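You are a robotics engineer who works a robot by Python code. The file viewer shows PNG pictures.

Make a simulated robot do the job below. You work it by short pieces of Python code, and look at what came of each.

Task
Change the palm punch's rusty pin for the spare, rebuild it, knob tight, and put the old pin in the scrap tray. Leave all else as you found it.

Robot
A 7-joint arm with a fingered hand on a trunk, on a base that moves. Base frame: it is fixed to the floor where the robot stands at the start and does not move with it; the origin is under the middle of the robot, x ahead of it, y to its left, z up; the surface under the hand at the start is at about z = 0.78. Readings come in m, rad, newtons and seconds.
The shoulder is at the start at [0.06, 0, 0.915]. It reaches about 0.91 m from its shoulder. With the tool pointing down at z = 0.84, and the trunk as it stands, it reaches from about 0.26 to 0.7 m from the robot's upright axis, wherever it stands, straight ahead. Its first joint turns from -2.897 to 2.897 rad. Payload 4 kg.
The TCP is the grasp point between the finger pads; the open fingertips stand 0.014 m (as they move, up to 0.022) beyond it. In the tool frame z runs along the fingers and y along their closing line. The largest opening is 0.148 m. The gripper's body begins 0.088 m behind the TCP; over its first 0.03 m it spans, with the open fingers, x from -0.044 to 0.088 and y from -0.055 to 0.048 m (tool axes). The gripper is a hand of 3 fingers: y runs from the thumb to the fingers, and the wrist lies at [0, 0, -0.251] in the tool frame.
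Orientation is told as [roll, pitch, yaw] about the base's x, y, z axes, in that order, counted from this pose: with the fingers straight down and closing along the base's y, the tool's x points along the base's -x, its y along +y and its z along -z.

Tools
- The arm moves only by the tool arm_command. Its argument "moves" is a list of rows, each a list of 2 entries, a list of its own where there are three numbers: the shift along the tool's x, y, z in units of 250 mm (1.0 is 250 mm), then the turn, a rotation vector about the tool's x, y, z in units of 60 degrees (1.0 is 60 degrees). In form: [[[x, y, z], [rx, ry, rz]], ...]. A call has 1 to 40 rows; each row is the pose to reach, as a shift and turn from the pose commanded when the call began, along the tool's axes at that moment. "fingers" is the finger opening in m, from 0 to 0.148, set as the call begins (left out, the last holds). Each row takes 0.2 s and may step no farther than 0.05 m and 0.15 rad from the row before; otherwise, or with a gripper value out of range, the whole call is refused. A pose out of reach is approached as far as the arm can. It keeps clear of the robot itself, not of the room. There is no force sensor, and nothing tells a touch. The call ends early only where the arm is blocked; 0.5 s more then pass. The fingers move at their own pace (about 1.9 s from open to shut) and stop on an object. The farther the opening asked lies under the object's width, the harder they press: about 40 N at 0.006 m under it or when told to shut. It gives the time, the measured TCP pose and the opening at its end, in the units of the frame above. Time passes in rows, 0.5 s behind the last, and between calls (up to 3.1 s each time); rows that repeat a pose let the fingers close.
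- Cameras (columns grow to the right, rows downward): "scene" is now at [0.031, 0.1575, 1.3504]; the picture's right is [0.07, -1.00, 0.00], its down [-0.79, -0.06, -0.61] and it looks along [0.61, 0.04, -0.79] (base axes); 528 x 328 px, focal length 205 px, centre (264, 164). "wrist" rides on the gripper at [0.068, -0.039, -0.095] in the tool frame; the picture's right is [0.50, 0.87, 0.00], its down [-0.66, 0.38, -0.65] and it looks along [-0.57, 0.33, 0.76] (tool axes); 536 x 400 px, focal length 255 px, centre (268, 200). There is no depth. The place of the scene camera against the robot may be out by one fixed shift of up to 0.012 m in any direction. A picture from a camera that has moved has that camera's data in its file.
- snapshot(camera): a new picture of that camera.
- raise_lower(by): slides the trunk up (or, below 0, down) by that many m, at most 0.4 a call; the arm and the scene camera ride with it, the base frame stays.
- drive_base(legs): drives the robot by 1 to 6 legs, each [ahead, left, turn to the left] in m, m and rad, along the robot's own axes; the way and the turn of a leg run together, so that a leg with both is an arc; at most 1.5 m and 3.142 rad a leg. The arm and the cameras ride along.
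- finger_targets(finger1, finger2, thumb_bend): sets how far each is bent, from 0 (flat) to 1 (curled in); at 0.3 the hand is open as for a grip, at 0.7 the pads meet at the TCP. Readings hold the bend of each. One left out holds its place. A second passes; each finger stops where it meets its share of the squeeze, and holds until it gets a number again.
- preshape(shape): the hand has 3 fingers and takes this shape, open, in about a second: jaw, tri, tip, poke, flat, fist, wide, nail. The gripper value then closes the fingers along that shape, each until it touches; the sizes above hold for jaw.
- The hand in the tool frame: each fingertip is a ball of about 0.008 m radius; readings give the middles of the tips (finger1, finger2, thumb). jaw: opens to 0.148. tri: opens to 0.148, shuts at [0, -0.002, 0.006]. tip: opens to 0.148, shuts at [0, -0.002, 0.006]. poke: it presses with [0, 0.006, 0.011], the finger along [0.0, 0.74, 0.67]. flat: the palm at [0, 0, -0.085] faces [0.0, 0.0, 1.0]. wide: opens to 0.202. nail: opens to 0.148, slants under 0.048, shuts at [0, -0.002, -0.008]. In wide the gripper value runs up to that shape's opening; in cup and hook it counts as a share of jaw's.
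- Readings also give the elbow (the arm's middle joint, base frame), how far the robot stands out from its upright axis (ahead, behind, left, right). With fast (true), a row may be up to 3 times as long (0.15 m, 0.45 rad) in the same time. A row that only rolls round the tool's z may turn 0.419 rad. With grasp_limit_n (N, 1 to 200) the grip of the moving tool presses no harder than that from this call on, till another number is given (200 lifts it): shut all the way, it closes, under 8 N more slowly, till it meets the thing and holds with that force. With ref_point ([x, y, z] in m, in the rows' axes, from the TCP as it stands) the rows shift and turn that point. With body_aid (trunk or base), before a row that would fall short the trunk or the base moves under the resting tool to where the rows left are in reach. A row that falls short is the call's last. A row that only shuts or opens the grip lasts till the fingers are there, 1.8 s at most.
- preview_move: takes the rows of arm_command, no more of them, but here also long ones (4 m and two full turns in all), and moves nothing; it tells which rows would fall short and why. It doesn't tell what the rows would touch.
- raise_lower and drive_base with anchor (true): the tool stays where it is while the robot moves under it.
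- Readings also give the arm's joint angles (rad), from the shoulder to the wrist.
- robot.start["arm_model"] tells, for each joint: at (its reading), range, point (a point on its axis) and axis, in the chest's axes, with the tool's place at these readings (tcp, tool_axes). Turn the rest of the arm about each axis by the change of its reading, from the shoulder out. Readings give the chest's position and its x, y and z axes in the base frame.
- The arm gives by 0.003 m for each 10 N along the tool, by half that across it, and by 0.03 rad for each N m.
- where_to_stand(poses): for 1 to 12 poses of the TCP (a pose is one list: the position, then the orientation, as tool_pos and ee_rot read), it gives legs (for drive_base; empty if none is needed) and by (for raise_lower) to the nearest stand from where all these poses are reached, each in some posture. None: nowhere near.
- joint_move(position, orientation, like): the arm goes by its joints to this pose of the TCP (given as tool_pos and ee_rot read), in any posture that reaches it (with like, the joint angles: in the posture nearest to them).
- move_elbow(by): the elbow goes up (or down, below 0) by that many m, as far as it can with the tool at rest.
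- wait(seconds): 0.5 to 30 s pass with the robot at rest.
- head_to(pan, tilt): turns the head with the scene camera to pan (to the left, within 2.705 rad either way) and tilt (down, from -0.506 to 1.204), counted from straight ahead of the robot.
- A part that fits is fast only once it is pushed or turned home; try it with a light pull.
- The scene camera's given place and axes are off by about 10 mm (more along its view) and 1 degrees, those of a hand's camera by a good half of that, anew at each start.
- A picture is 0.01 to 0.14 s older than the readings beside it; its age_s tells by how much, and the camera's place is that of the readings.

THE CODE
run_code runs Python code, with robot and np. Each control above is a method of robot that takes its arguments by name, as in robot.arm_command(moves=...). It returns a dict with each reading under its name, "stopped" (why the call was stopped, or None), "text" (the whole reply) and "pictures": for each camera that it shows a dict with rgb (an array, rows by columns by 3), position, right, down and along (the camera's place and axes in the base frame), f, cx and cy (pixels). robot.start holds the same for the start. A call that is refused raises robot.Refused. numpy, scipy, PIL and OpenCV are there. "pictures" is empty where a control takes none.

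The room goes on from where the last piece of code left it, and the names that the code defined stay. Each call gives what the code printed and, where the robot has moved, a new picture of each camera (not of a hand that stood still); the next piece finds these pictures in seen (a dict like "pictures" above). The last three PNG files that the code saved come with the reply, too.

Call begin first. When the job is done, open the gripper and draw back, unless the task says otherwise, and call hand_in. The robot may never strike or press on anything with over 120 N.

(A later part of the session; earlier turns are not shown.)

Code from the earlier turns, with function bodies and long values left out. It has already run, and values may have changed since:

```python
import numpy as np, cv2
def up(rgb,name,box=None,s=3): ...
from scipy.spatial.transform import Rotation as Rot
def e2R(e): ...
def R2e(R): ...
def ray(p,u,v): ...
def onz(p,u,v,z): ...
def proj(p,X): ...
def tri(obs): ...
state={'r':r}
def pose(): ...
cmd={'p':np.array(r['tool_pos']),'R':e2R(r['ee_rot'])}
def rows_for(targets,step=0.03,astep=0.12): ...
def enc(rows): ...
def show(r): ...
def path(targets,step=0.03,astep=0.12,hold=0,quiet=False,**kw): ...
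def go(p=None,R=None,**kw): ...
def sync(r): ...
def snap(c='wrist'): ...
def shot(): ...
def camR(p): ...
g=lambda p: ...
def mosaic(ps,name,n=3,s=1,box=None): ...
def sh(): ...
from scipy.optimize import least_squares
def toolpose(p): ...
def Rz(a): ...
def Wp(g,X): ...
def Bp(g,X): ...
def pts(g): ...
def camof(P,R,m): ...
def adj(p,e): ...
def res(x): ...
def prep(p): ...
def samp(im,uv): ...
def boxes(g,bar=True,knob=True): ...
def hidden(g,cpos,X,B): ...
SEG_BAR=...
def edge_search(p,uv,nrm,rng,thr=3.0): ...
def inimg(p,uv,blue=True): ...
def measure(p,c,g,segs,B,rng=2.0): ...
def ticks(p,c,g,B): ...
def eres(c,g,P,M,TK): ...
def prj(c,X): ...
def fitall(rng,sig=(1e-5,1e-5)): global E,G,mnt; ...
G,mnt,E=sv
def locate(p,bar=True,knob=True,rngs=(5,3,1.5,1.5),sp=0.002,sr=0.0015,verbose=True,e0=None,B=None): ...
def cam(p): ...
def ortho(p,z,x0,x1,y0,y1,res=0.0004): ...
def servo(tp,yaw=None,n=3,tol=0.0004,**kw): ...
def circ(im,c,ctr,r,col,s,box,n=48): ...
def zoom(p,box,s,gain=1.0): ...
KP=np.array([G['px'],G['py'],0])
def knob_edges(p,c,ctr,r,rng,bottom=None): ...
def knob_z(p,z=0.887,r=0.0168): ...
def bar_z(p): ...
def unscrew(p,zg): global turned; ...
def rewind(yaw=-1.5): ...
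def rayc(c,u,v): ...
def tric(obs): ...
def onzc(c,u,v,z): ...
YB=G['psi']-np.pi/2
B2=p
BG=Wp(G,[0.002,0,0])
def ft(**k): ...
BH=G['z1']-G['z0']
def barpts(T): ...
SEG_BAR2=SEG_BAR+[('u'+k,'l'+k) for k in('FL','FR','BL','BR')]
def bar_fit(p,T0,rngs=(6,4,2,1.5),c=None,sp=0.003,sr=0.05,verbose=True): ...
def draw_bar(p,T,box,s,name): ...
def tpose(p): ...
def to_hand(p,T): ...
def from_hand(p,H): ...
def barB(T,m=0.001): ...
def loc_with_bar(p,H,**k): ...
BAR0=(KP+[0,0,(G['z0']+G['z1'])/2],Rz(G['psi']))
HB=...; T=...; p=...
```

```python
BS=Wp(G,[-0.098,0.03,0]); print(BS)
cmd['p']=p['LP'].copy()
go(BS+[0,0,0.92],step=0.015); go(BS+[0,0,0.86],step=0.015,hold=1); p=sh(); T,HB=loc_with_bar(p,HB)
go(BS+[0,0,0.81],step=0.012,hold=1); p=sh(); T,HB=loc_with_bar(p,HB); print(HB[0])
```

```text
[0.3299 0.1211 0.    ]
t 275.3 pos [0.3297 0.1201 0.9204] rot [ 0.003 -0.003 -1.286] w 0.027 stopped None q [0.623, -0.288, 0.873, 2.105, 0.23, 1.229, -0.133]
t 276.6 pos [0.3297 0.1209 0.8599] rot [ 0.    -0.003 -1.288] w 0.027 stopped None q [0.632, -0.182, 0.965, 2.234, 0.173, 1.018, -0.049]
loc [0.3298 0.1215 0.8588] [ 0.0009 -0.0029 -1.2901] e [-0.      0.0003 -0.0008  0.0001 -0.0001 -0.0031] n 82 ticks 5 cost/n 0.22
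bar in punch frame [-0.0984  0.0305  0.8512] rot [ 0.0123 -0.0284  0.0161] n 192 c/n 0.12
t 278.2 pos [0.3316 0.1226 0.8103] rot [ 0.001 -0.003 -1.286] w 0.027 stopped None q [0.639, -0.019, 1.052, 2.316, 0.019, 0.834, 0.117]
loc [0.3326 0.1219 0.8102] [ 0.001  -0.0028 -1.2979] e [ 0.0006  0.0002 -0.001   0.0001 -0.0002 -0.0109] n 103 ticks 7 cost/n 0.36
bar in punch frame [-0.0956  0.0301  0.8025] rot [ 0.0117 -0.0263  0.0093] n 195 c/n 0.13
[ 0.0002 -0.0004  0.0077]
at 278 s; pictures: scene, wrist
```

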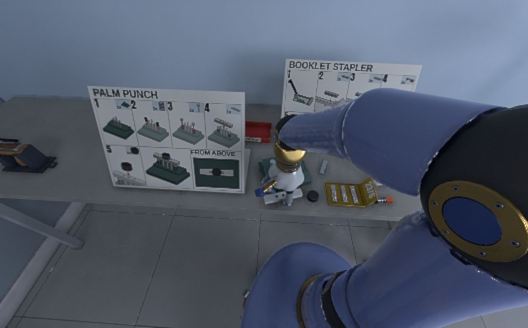

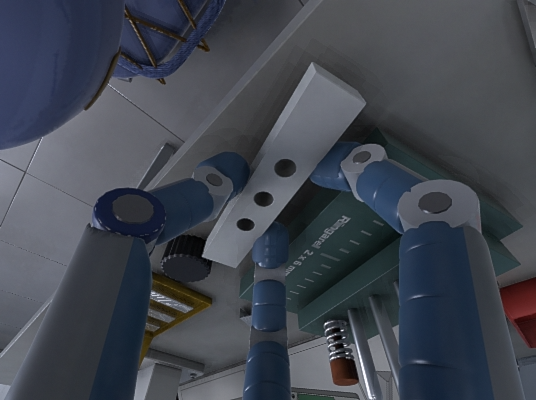

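```python
cmd['p']=p['LP'].copy()
for z in (0.799,0.796,0.794):
    go(BS+[0,0,z],step=0.004,hold=1); p=sh(); T,HB=loc_with_bar(p,HB); print(HB[0])
```

```text
t 279.3 pos [0.3289 0.1208 0.799 ] rot [ 0.001 -0.003 -1.288] w 0.027 stopped None q [0.627, 0.016, 1.058, 2.344, -0.024, 0.789, 0.164]
loc [0.3299 0.1209 0.7972] [ 0.0009 -0.0025 -1.2942] e [ 0.0007  0.     -0.002  -0.0005  0.0006 -0.0059] n 113 ticks 8 cost/n 0.43
bar in punch frame [-0.0984  0.03    0.7893] rot [ 0.0064 -0.0318  0.0101] n 188 c/n 0.13
[ 0.0002 -0.0004  0.0079]
t 279.8 pos [0.3283 0.1201 0.7963] rot [ 0.001 -0.003 -1.288] w 0.0269 stopped None q [0.627, 0.017, 1.058, 2.349, -0.026, 0.782, 0.166]
loc [0.3294 0.1201 0.7957] [ 0.0009 -0.0022 -1.2943] e [ 0.0015 -0.0003 -0.0009 -0.0003  0.0003 -0.0071] n 112 ticks 7 cost/n 0.40
bar in punch frame [-0.0986  0.0293  0.7879] rot [ 0.0037 -0.0211  0.0099] n 191 c/n 0.13
[0.0002 0.0002 0.0078]
t 280.4 pos [0.328  0.12   0.7959] rot [-0.004 -0.005 -1.286] w 0.0271 stopped None q [0.625, 0.024, 1.058, 2.347, -0.033, 0.785, 0.173]
loc [0.3285 0.1205 0.7955] [-0.0036 -0.0036 -1.2983] e [ 0.0006  0.0008 -0.0008  0.0003  0.0004 -0.0121] n 112 ticks 7 cost/n 0.37
bar in punch frame [-0.0988  0.0302  0.7881] rot [ 0.0071 -0.0273  0.0115] n 198 c/n 0.14
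[0.0004 0.0007 0.0073]
at 280 s; pictures: scene, wrist
```

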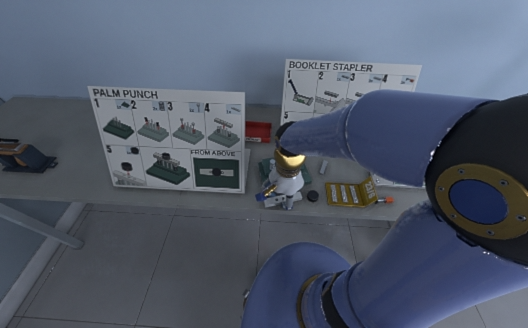

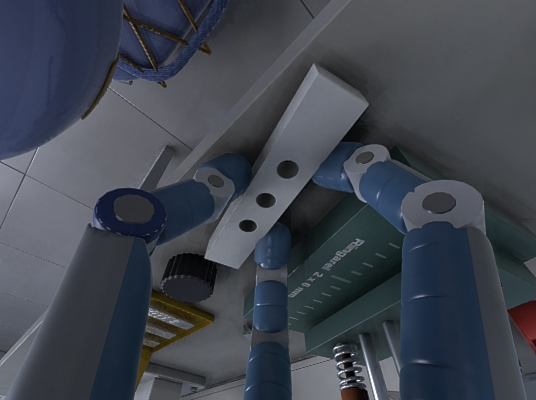

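```python
go(BS+[0,0,0.7958],hold=1)
ft(finger1=0.575,finger2=0.575,thumb_bend=0.62)
ft(finger1=0.54,finger2=0.54,thumb_bend=0.58)
go(BS+[0,0,0.83],step=0.008,hold=1); p=sh(); locate(p,bar=False,knob=False); BT=bar_fit(p,T)
go(BS+[0,0,0.92]); 
go(Wp(G,[-0.02,-0.03,0.905]),e2R([0,0,-0.235]),fingers=0.05,hold=2); p=sh(); locate(p,bar=False,knob=False); P1=p
up(p['rgb'],'a.png',(170,60,410,240),6)
```

```text
t 280.9 pos [0.3281 0.12   0.7961] rot [-0.006 -0.005 -1.286] w 0.0277 stopped None q [0.625, 0.024, 1.058, 2.346, -0.033, 0.787, 0.173]
[[0.0263, 0.017, 0.0068], [-0.026, 0.0197, 0.0048], [-0.0004, -0.0271, 0.0069]] [0.58, 0.57, 0.62] 0.0353 [0.3272, 0.1205, 0.7961]
[[0.0326, 0.0202, 0.0059], [-0.0346, 0.0185, 0.0061], [0.0001, -0.0357, 0.0069]] [0.53, 0.53, 0.56] 0.0502 [0.3268, 0.1204, 0.7951]
t 285.1 pos [0.3271 0.12   0.8298] rot [ 0.002 -0.002 -1.286] w 0.0459 stopped None q [0.682, -0.134, 1.047, 2.304, 0.145, 0.909, -0.012]
loc [0.3263 0.1206 0.8288] [ 0.0018 -0.0029 -1.2944] e [ 0.0002  0.0007 -0.0006 -0.001   0.0001 -0.008 ] n 98 ticks 9 cost/n 0.30
bar in punch frame [-0.104   0.0316  0.7928] rot [ 0.1094 -0.0223  0.0384] n 126 c/n 0.47
t 286.2 pos [0.3272 0.1206 0.921 ] rot [ 0.003 -0.002 -1.288] w 0.046 stopped None q [0.618, -0.304, 0.857, 2.108, 0.239, 1.241, -0.145]
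t 288.7 pos [0.4199 0.0861 0.9034] rot [-0.003 -0.003 -0.233] w 0.0494 stopped None q [0.534, 0.089, 0.813, 1.911, -0.073, 1.168, -1.031]
loc [0.421  0.0858 0.9034] [-0.0012 -0.0032 -0.2323] e [ 0.0004  0.0005 -0.0003  0.0009  0.001   0.0005] n 168 ticks 14 cost/n 0.28
at 289 s; pictures: scene, wrist, a.png
```

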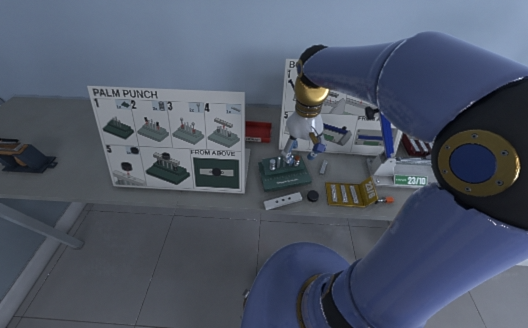

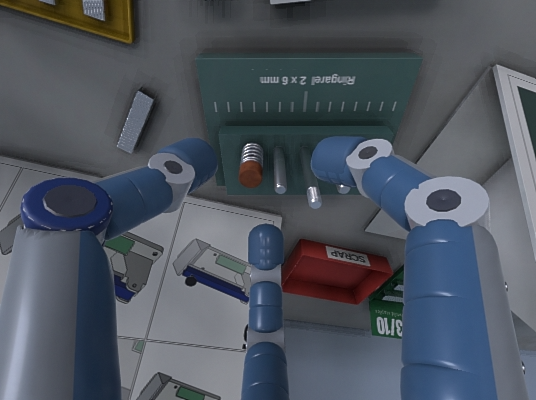

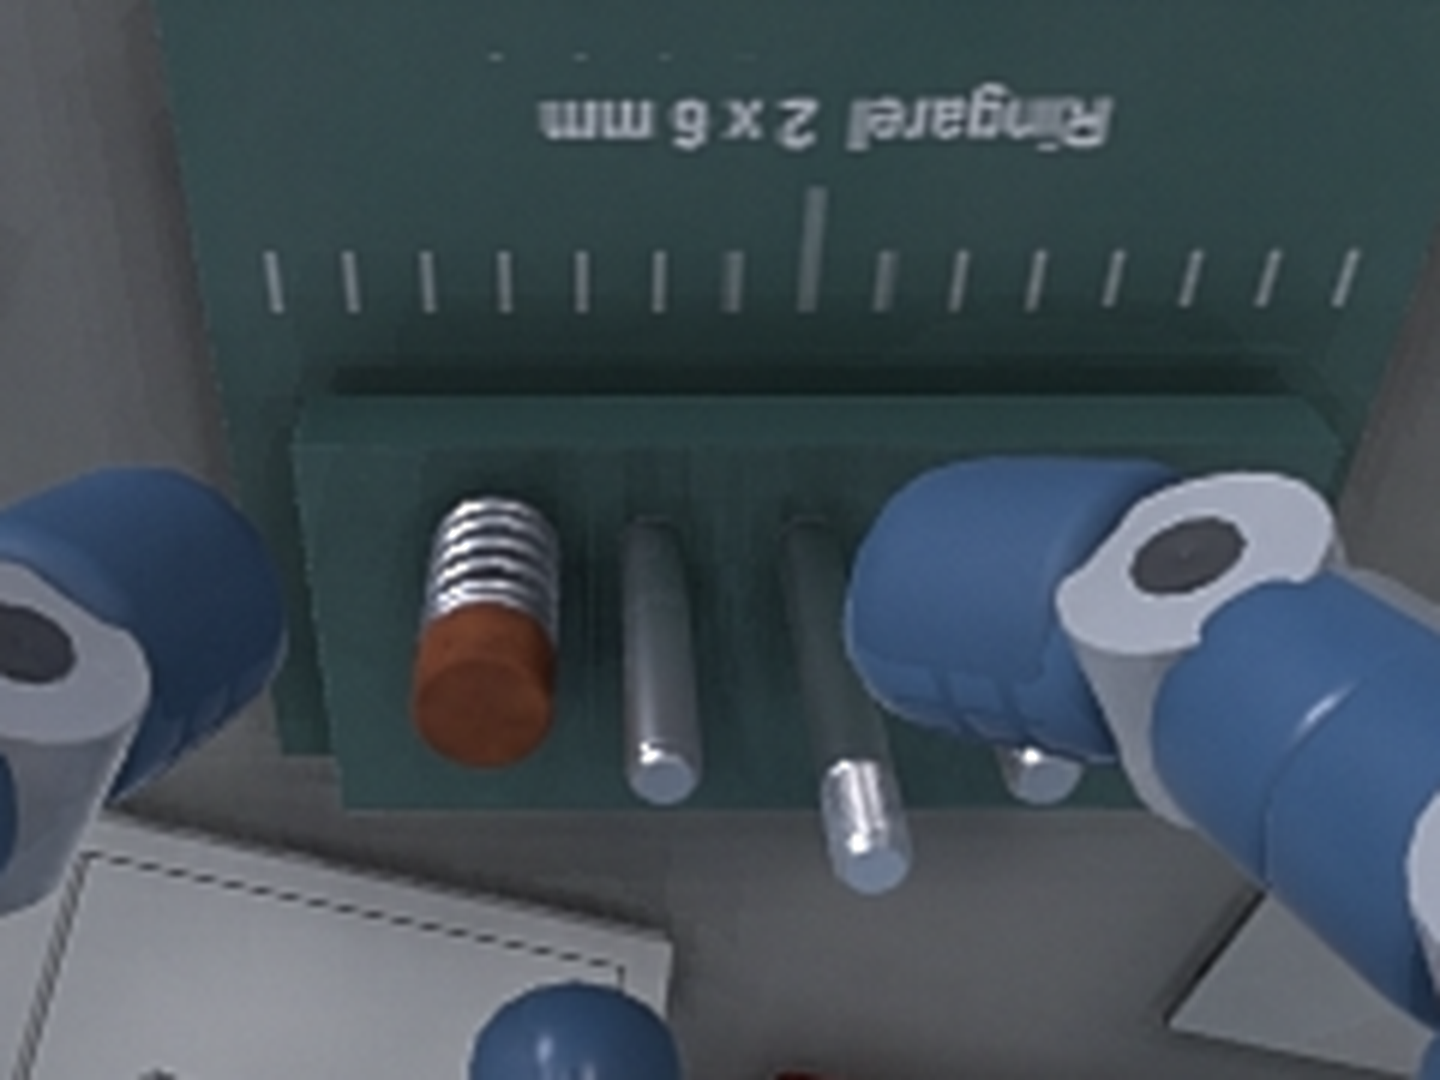

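```python
YP=G['psi']
PIN=Wp(G,[0,-0.039,0])
kw=dict(bar=False,knob=False)
p=servo(PIN+[0,0,0.903],YP,**kw); P2=p
box=np.array([200,80,340,200]); im=zoom(p,box,9,1.3)
circ(im,p['c'],PIN+[0,0,0.856],0.007,(0,255,0),9,box); circ(im,p['c'],PIN+[0,0,0.8197],0.0075,(255,255,0),9,box)
for y in(-0.02,0.02): circ(im,p['c'],Wp(G,[0,y,0.869]),0.0035,(255,0,0),9,box)
circ(im,p['c'],Wp(G,[0,0,0.882]),0.0035,(255,0,0),9,box)
up(im,'a.png',None,1)
```

```text
loc [0.4419 0.0821 0.9018] [-0.0007  0.0004  0.2814] e [ 0.0001 -0.0006 -0.0004  0.0006  0.0001 -0.0003] n 105 ticks 8 cost/n 0.19
loc [0.4435 0.0825 0.9041] [-0.0002 -0.0015  0.2821] e [ 0.0005  0.0002 -0.0007  0.0004 -0.0002  0.0017] n 120 ticks 9 cost/n 0.17
loc [0.443  0.0815 0.9023] [-0.0006 -0.0016  0.2794] e [ 0.0004  0.0009 -0.0009  0.0007  0.0005 -0.0007] n 110 ticks 8 cost/n 0.18
at 292 s; pictures: scene, wrist, a.png
```

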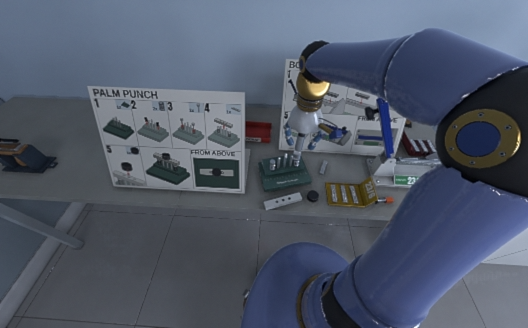

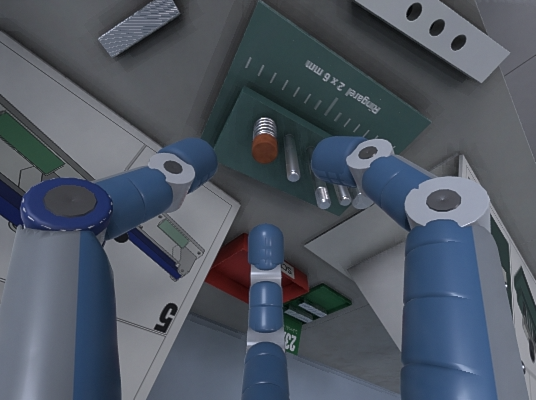

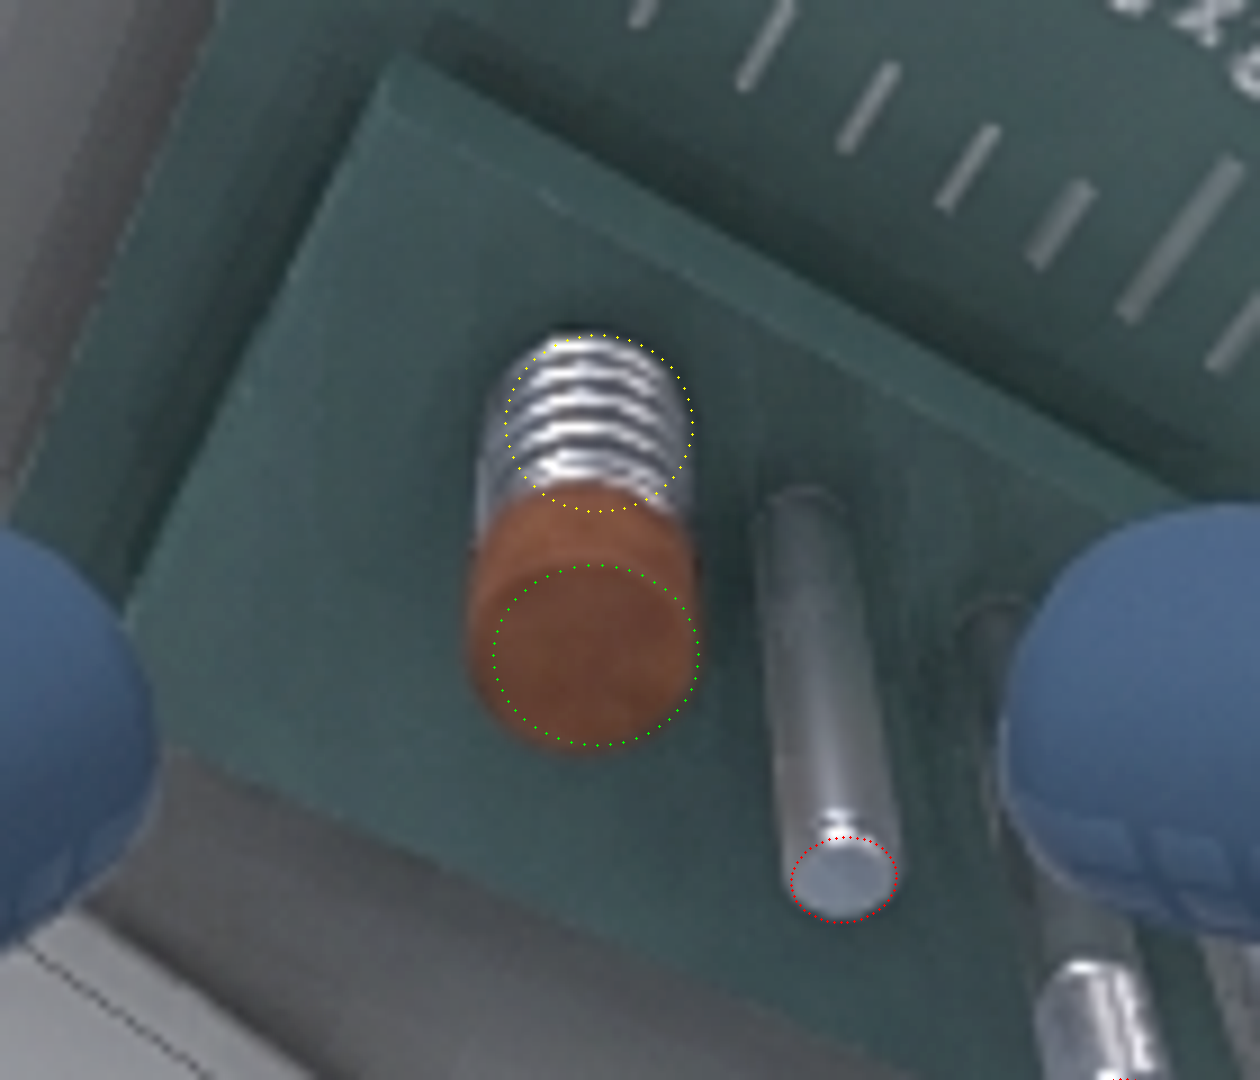

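```python
def cyl_sil(c,top,ax,h,r,n=72,ns=10):
    # silhouette points as (angle, depth along axis from the top)
    ax=ax/np.linalg.norm(ax); v=top-c[0]; e1=v-(v@ax)*ax; d=np.linalg.norm(e1); e1/=d; e2=np.cross(ax,e1)
    al=np.arccos(-r/d)   # tangent angle from the far direction
    A=np.r_[np.linspace(-al,al,n//2),np.full(ns,al),np.linspace(al,2*np.pi-al,n//2),np.full(ns,-al)]
    D=np.r_[np.zeros(n//2),np.linspace(0,1,ns+2)[1:-1],np.ones(n//2),np.linspace(1,0,ns+2)[1:-1]]
    return top+r*(np.cos(A)[:,None]*e1+np.sin(A)[:,None]*e2)-D[:,None]*h*ax
def sil_meas(p,c,top,ax,h,r,rng,blue=True):
    uv=prj(c,cyl_sil(c,top,ax,h,r)); t=np.roll(uv,-1,0)-np.roll(uv,1,0); n=np.stack([-t[:,1],t[:,0]],1); n/=np.linalg.norm(n,axis=1)[:,None]+1e-9
    q,ok,st=edge_search(p,uv,n,rng); ok&=inimg(p,uv,blue); return q,n,ok
UP=np.array([0,0,1.])
def fit_head(ps,x0,rngs=(3,2,1.5),sig=(1,1,1,1,1),blue=True):
    x0=np.array(x0,float); x=x0.copy()
    for rng in rngs:
        Ms=[sil_meas(p,cam(p),x[:3],UP,x[3],x[4],rng,blue) for p in ps]
        def f(x):
            o=[(x-x0)/np.array(sig)]
            for p,(q,n,ok) in zip(ps,Ms): o.append(((prj(cam(p),cyl_sil(cam(p),x[:3],UP,x[3],x[4]))-q)*n).sum(1)[ok]/0.4)
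            return np.concatenate(o)
        s=least_squares(f,x,loss='cauchy',x_scale=0.001); x=s.x
    print('head',x,'punch frame',Rz(G['psi']).T@(x[:3]-KP),len(s.fun),s.cost); return x
PIN=Wp(G,[0,-0.04,0])
hx=fit_head([P1,P2],[*PIN[:2],0.856,0.012,0.008])
def draw_cyl(im,c,top,ax,h,r,box,s,col=(0,255,0)):
    for q in (prj(c,cyl_sil(c,top,ax,h,r))-box[:2])*s: cv2.circle(im,(int(q[0]),int(q[1])),1,col,-1)
im=zoom(P2,box,9,1.3); draw_cyl(im,P2['c'],hx[:3],UP,hx[3],hx[4],box,9); up(im,'a.png',None,1)
print(tric([(P1['c'],170+664/6,60+774/6),(P2['c'],200+843/9,80+880/9)]))
print(onzc(P1['c'],170+872/6,60+866/6,0.882),KP)
BT=bar_fit(P2,(BS+[0,0,0.7877],Rz(G['psi'])))
```

```text
head [0.444  0.0817 0.8561 0.0149 0.0078] punch frame [ 0.0004 -0.04    0.8561] 172 51.34442721017288
(array([0.4381, 0.1008, 0.8683]), [[0.2, 0.4], [0.0, -0.4]])
[0.4329 0.1201 0.882 ] [0.4324 0.1199 0.    ]
bar in punch frame [-0.0974  0.0294  0.7881] rot [ 0.0005 -0.0203  0.0046] n 29 c/n 0.16
at 292 s; pictures: a.png
```

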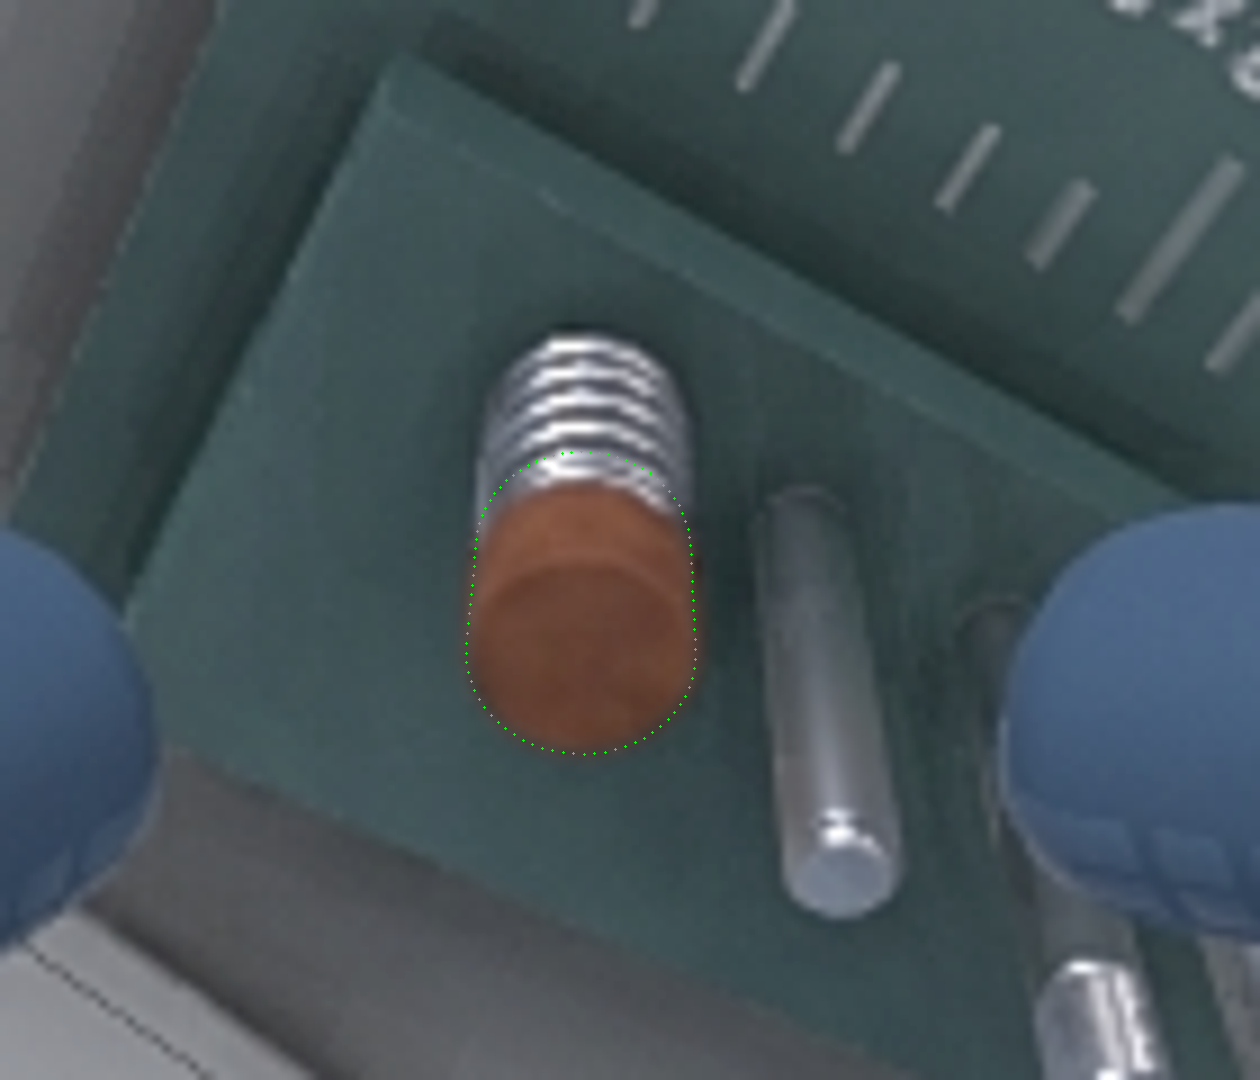

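```python
go(fingers=0.032,hold=2)
cmd['p']=P2['LP'].copy()
p=servo(PIN+[0,0,0.88],YP,n=2,**kw); cmd['p']=p['LP'].copy()
p=servo(PIN+[0,0,0.8585],YP,n=3,**kw); P3=p
r=go(fingers=0.005,grasp_limit_n=8,hold=6); print(r['fingertips'],r['bend']); p=sh(); locate(p,**kw); P4=p
mosaic([P3,P4],'a.png',2,5,(185,90,345,250))
```

```text
t 293.3 pos [0.4432 0.0798 0.9029] rot [-0.001 -0.002  0.279] w 0.0317 stopped None q [0.592, 0.19, 0.901, 1.84, -0.162, 1.187, -1.489]
loc [0.4429 0.0834 0.8802] [-0.0014 -0.0007  0.2836] e [ 0.0002  0.0016 -0.0002  0.0004 -0.0005  0.0036] n 112 ticks 13 cost/n 0.27
loc [0.4429 0.0808 0.8806] [-0.0011 -0.001   0.2807] e [ 0.0002  0.0002 -0.0001  0.0001  0.0004  0.0008] n 74 ticks 13 cost/n 0.28
loc [0.444  0.0812 0.8573] [-0.0022  0.0001  0.2871] e [ 0.0004 -0.0006  0.0005 -0.0008 -0.0001 -0.0025] n 46 ticks 6 cost/n 0.15
loc [0.4441 0.0811 0.8592] [-0.0016 -0.0021  0.2878] e [-0.0001 -0.     -0.0001 -0.0002  0.0003 -0.0025] n 51 ticks 6 cost/n 0.15
loc [0.444  0.0811 0.8593] [-0.0018 -0.0023  0.2883] e [-0.0002 -0.0001  0.0001 -0.0003  0.     -0.002 ] n 50 ticks 6 cost/n 0.15
t 298.8 pos [0.4447 0.0807 0.8592] rot [-0.001 -0.003  0.29 ] w 0.014 stopped None q [0.553, 0.253, 0.876, 1.922, -0.223, 1.065, -1.443]
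[[0.012, 0.0068, 0.0058], [-0.0104, 0.0057, 0.0046], [0.0002, -0.0138, 0.0051]] [0.67, 0.68, 0.66]
loc [0.4441 0.0811 0.8591] [-0.0019 -0.0022  0.2892] e [-0.0002  0.     -0.     -0.0004  0.0002 -0.001 ] n 63 ticks 13 cost/n 0.17
at 299 s; pictures: scene, wrist, a.png
```

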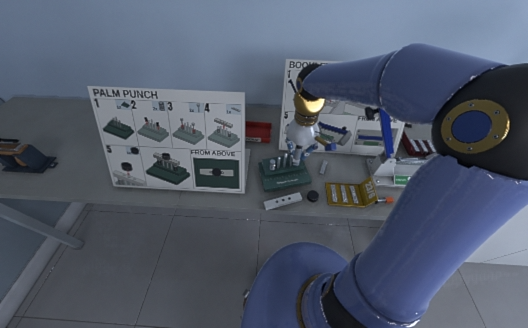

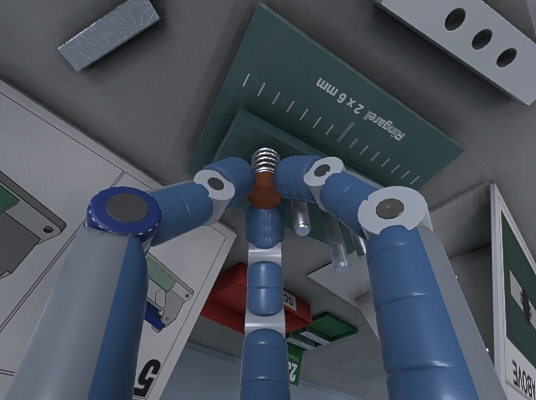

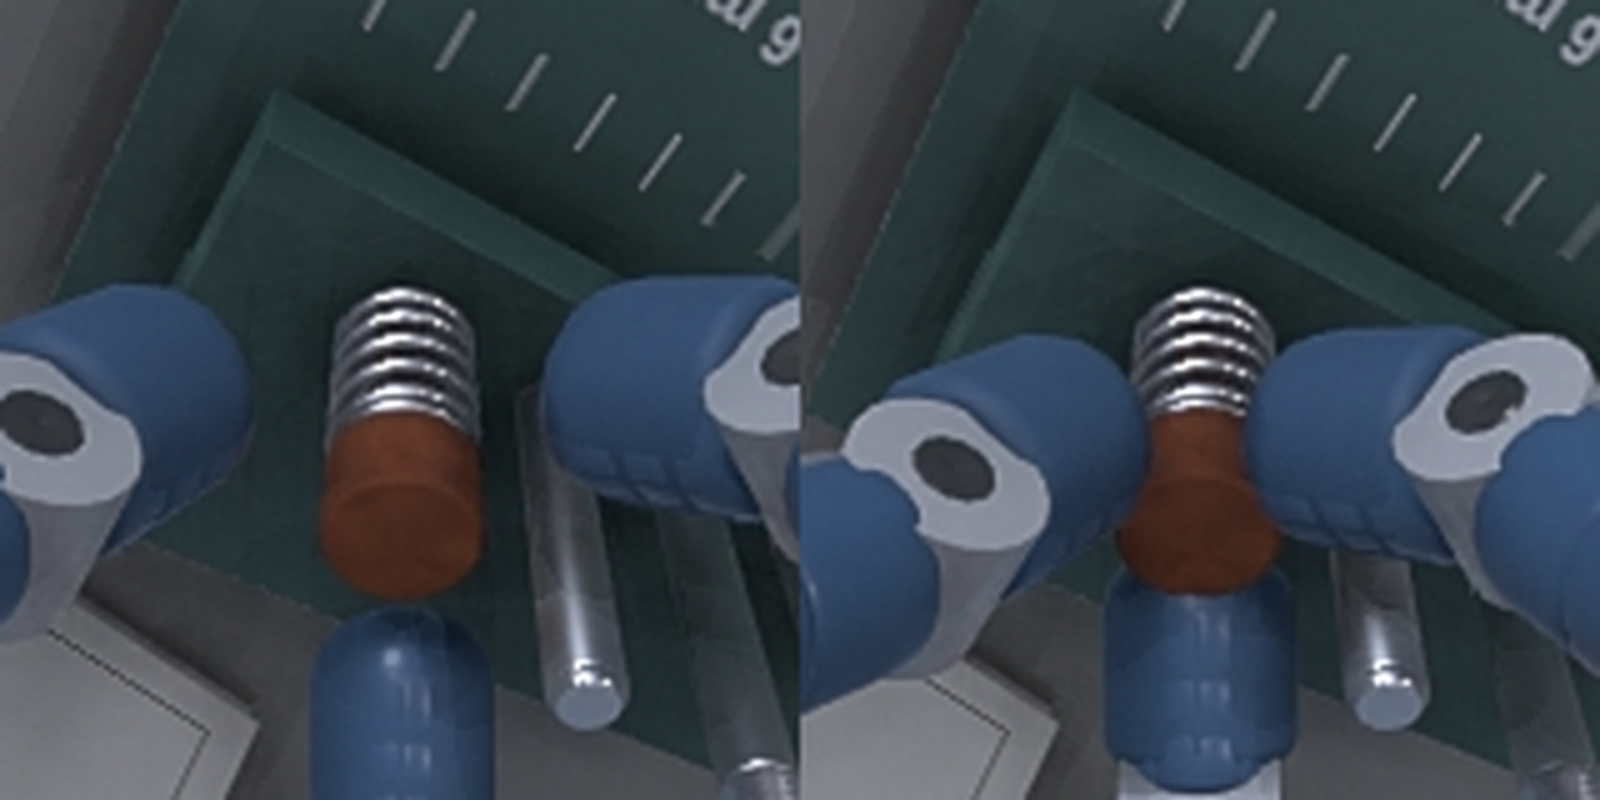

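```python
cmd['p']=P4['LP'].copy(); LIFT=[]
for z in (0.865,0.873,0.881):
    go(PIN+[0,0,z],step=0.002,hold=1,quiet=True); p=sh(); locate(p,**kw); LIFT.append(p); cmd['p']=0.5*(cmd['p']+p['LP'])
mosaic(LIFT,'a.png',3,5,(210,90,320,230))
```

```text
loc [0.4432 0.0827 0.8648] [-0.001  -0.002   0.2921] e [ 0.0003  0.0004 -0.0007  0.0008  0.0006  0.0016] n 100 ticks 14 cost/n 0.22
loc [0.4431 0.0809 0.8742] [-0.002  -0.0013  0.2879] e [-0.0001 -0.0004 -0.0008 -0.0002  0.0002 -0.0017] n 66 ticks 14 cost/n 0.18
loc [0.4436 0.0823 0.8811] [-0.0001 -0.0031  0.2889] e [-0.0008  0.     -0.0003  0.0007  0.0002 -0.0011] n 128 ticks 14 cost/n 0.20
at 303 s; pictures: scene, wrist, a.png
```

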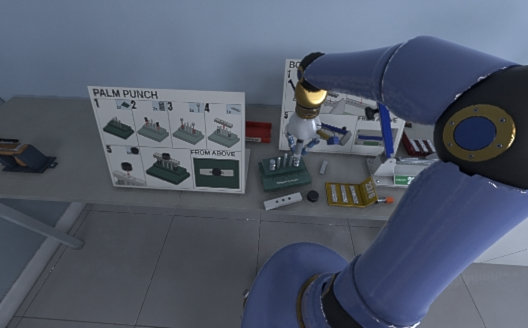

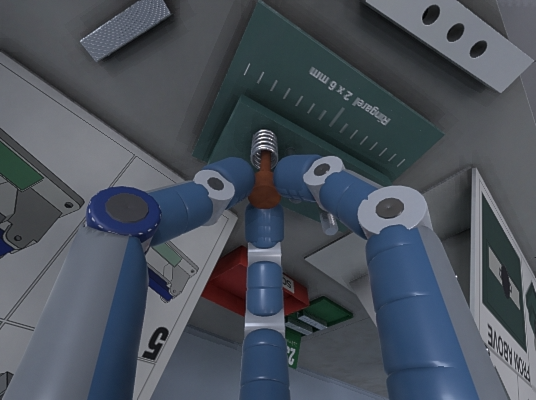

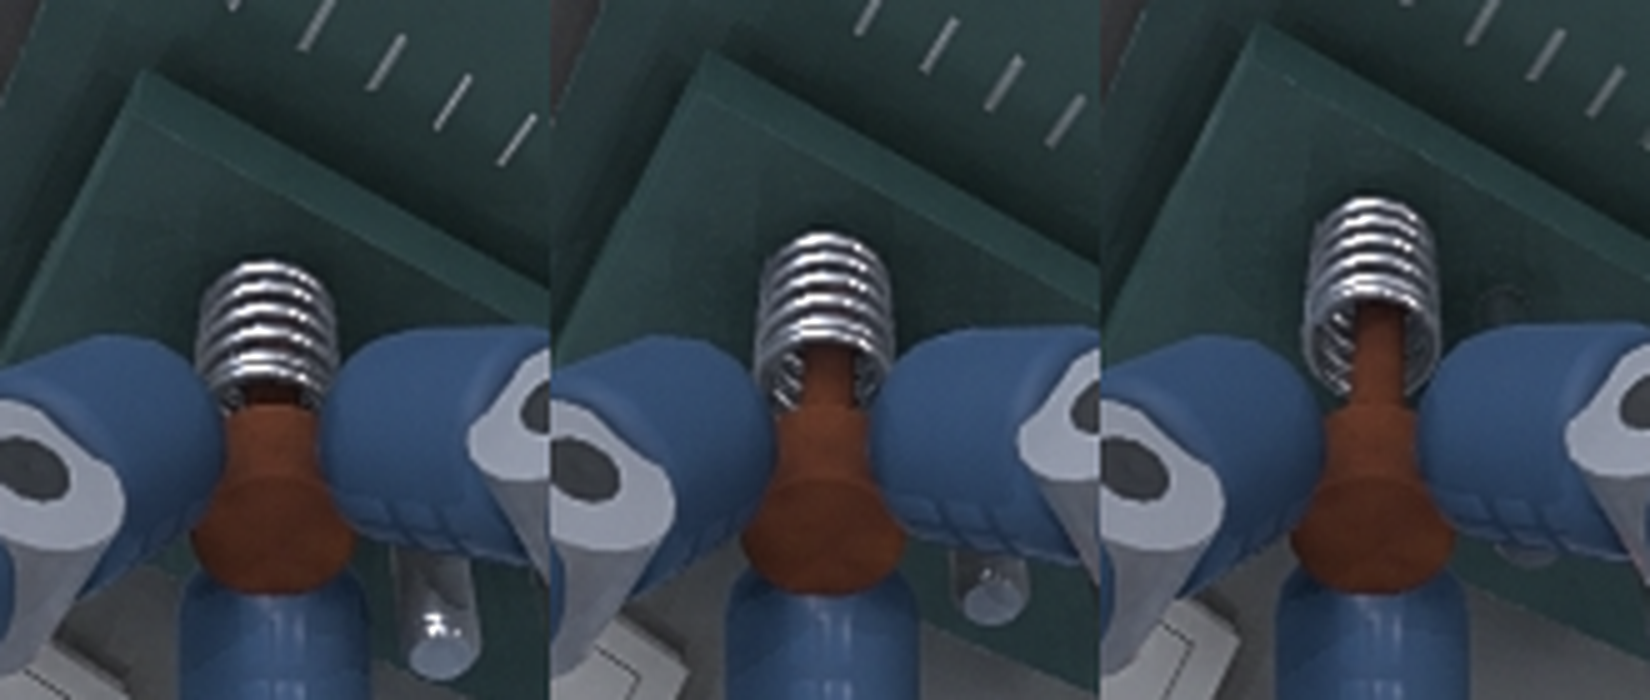

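```python
for z in (0.891,0.902,0.915):
    go(PIN+[0,0,z],step=0.003,hold=1,quiet=True); p=sh(); locate(p,**kw); LIFT.append(p); cmd['p']=0.5*(cmd['p']+p['LP'])
mosaic(LIFT[3:],'a.png',3,5,(210,80,320,220))
```

```text
loc [0.4447 0.0796 0.8907] [-0.0017 -0.0026  0.2881] e [-0.0003 -0.0008 -0.0002 -0.      0.0001 -0.0009] n 91 ticks 14 cost/n 0.13
loc [0.4424 0.0821 0.9012] [-0.0008 -0.0017  0.2882] e [ 0.0002 -0.     -0.0008  0.0008  0.0005 -0.002 ] n 123 ticks 14 cost/n 0.19
loc [0.4427 0.082  0.915 ] [-0.0013 -0.0025  0.2893] e [ 0.0003  0.0005 -0.0009  0.0006  0.0003  0.0001] n 119 ticks 14 cost/n 0.17
at 306 s; pictures: scene, wrist, a.png
```

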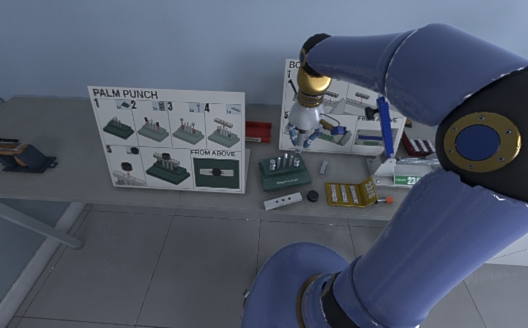

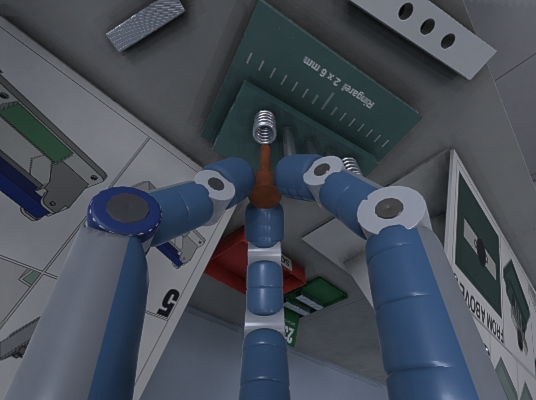

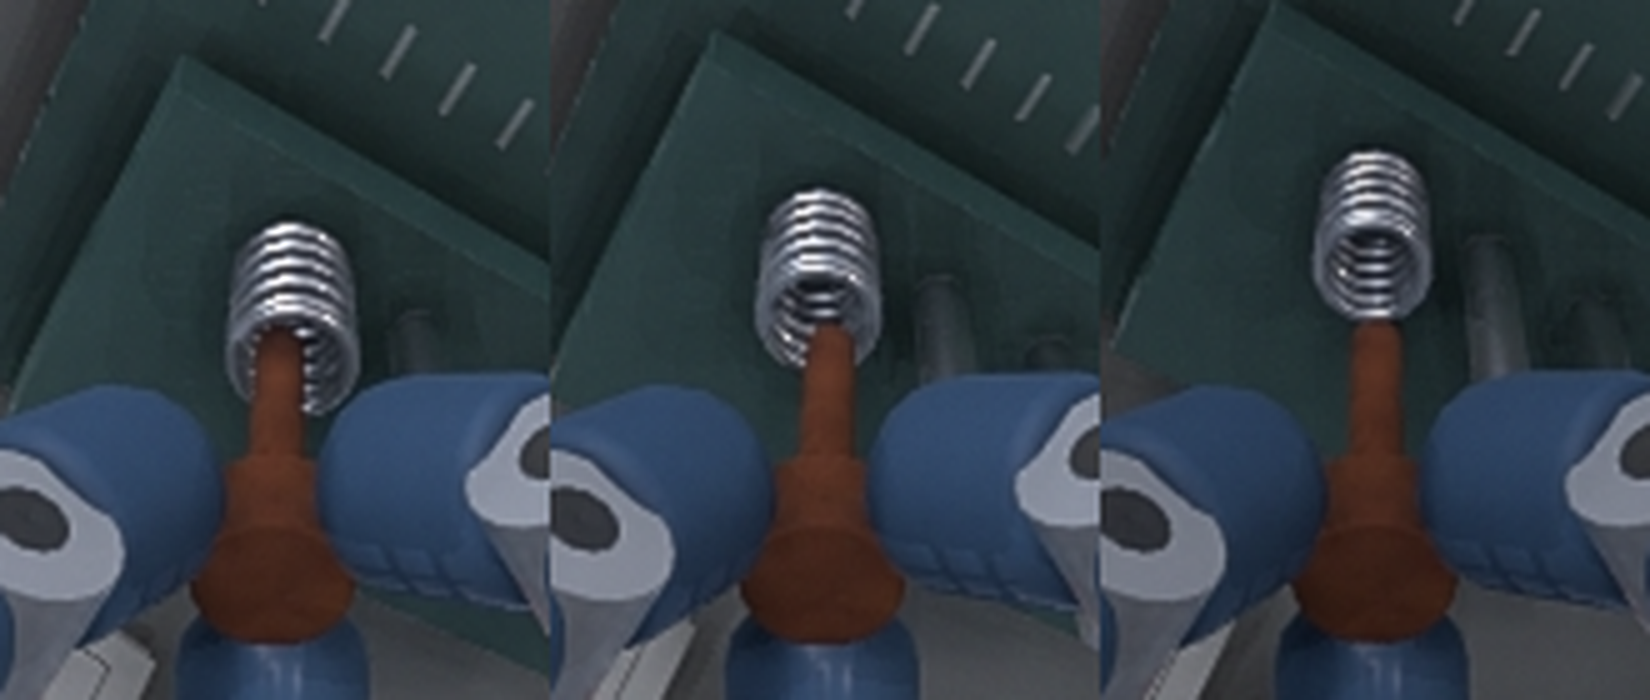

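```python
p=LIFT[-1]; c=p['c']; P,R=tpose(p)
for Lp in (0.046,0.048,0.05,0.052):
    tip=P+R@[0,0,0.003+Lp]; print(Lp,prj(c,cyl_sil(c,tip+[0,0,0.01],UP,0.01,0.003))[:,1].min(),prj(c,tip))
OLD=p
def fk(r):
    m=robot.start['arm_model']; q=np.array(r['joint angles'])-m['at']; Rr=np.eye(3); t=np.zeros(3); out=[]
    for i in range(7):
        pt=np.array(m['point'][i]); out.append(Rr@pt+t); Ri=Rot.from_rotvec(np.array(m['axis'][i])*q[i]).as_matrix()
        t=t+Rr@(pt-Ri@pt); Rr=Rr@Ri
    out.append(Rr@m['tcp']+t); A=np.array(r['chest axes']); return np.array(out)@A+r['chest position']
def segd(a,b,c_,d):
    s=np.linspace(0,1,60)[:,None]; A=a+(b-a)*s; Bq=np.array(c_)+(np.array(d)-np.array(c_))*np.linspace(0,1,120)[:,None]
    return np.linalg.norm(A[:,None]-Bq[None],axis=2).min()
OBS={'palmtop':([0.495,0.243,1.048],[0.495,0.66,1.048]),'booktop':([0.69,0.138,1.048],[0.69,-0.281,1.048]),'bookL':([0.69,0.138,1.048],[0.54,0.138,0.785]),'bookR':([0.69,-0.281,1.048],[0.54,-0.281,0.785]),'lever':([0.465,-0.075,1.06],[0.476,-0.2,0.85])}
def clear(r=None):
    J=fk(state['r'] if r is None else r); print('elbow',J[3],'wrist',J[5],{k:round(min(segd(J[3],J[5],*v),segd(J[5],J[7]*0.6+J[5]*0.4,*v)),3) for k,v in OBS.items()})
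go([0.45,0.11,0.96],step=0.015)
r=robot.raise_lower(by=0.12); state['r']=r; show(r); cmd['p']=np.array(r['tool_pos'])
r=robot.raise_lower(by=0.10,anchor=True); state['r']=r; show(r); clear()
RT=Rot.from_euler('x',-0.2).as_matrix()@e2R([0,0,YP])
print(robot.preview_move(moves=enc([(np.array([0.59,0.19,1.08]),cmd['R']),(np.array([0.615,0.235,1.06]),cmd['R']),(np.array([0.615,0.235,0.9]),cmd['R']),(np.array([0.617,0.228,0.836]),RT)]))['text'])
```

```text
0.046 145.28605358843757 [265.4471 149.6175]
0.048 143.7048753516097 [265.4721 148.0146]
0.05 142.15378820326058 [265.4965 146.4419]
0.052 140.63194125427034 [265.5206 144.8984]
t 307.2 pos [0.4485 0.1094 0.96  ] rot [-0.001 -0.003  0.29 ] w 0.0133 stopped None q [0.51, 0.194, 0.908, 1.656, -0.159, 1.367, -1.438]
t 309.2 pos [0.45   0.1096 1.0808] rot [-0.001 -0.003  0.29 ] w 0.0133 stopped None q [0.534, 0.202, 0.941, 1.655, -0.169, 1.368, -1.429]
t 311.4 pos [0.4499 0.1098 1.0805] rot [-0.001 -0.001  0.29 ] w 0.0138 stopped None q [0.49, 0.302, 0.906, 1.878, -0.271, 1.087, -1.34]
elbow [ 0.1811 -0.032   1.4483] wrist [0.4488 0.1101 1.3296] {'palmtop': np.float64(0.193), 'booktop': np.float64(0.274), 'bookL': np.float64(0.276), 'bookR': np.float64(0.477), 'lever': np.float64(0.22)}
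every row is in reach
fingertips at the last pose, as now bent (base frame): [[0.603, 0.231, 0.83], [0.627, 0.236, 0.828], [0.62, 0.215, 0.834]]
at 311 s; pictures: scene, wrist
```

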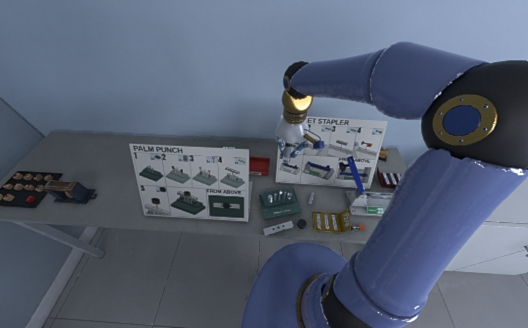

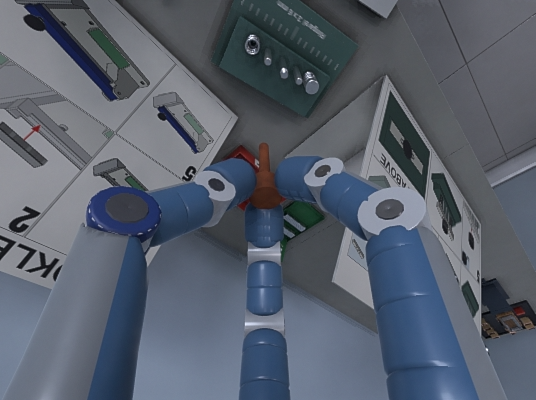

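```python
OLD2=sh(); S2=seen['scene']; up(S2['rgb'],'b.png',(190,120,310,200),10)
go([0.59,0.19,1.08],step=0.025); go([0.615,0.235,1.04],hold=1); clear(); p=sh(); up(p['rgb'],'a.png',None,2.5); TR=p
```

```text
t 313.2 pos [0.5882 0.1894 1.0781] rot [-0.001  0.001  0.29 ] w 0.0138 stopped None q [0.045, 0.784, 0.747, 1.141, -0.51, 1.396, -1.229]
t 314.3 pos [0.6132 0.2366 1.0392] rot [-0.001 -0.001  0.29 ] w 0.0138 stopped None q [-0.106, 0.944, 0.698, 0.939, -0.559, 1.417, -1.201]
elbow [0.3451 0.0538 1.3085] wrist [0.6133 0.2371 1.2893] {'palmtop': np.float64(0.15), 'booktop': np.float64(0.154), 'bookL': np.float64(0.154), 'bookR': np.float64(0.531), 'lever': np.float64(0.302)}
at 314 s; pictures: scene, wrist, b.png, a.png
```

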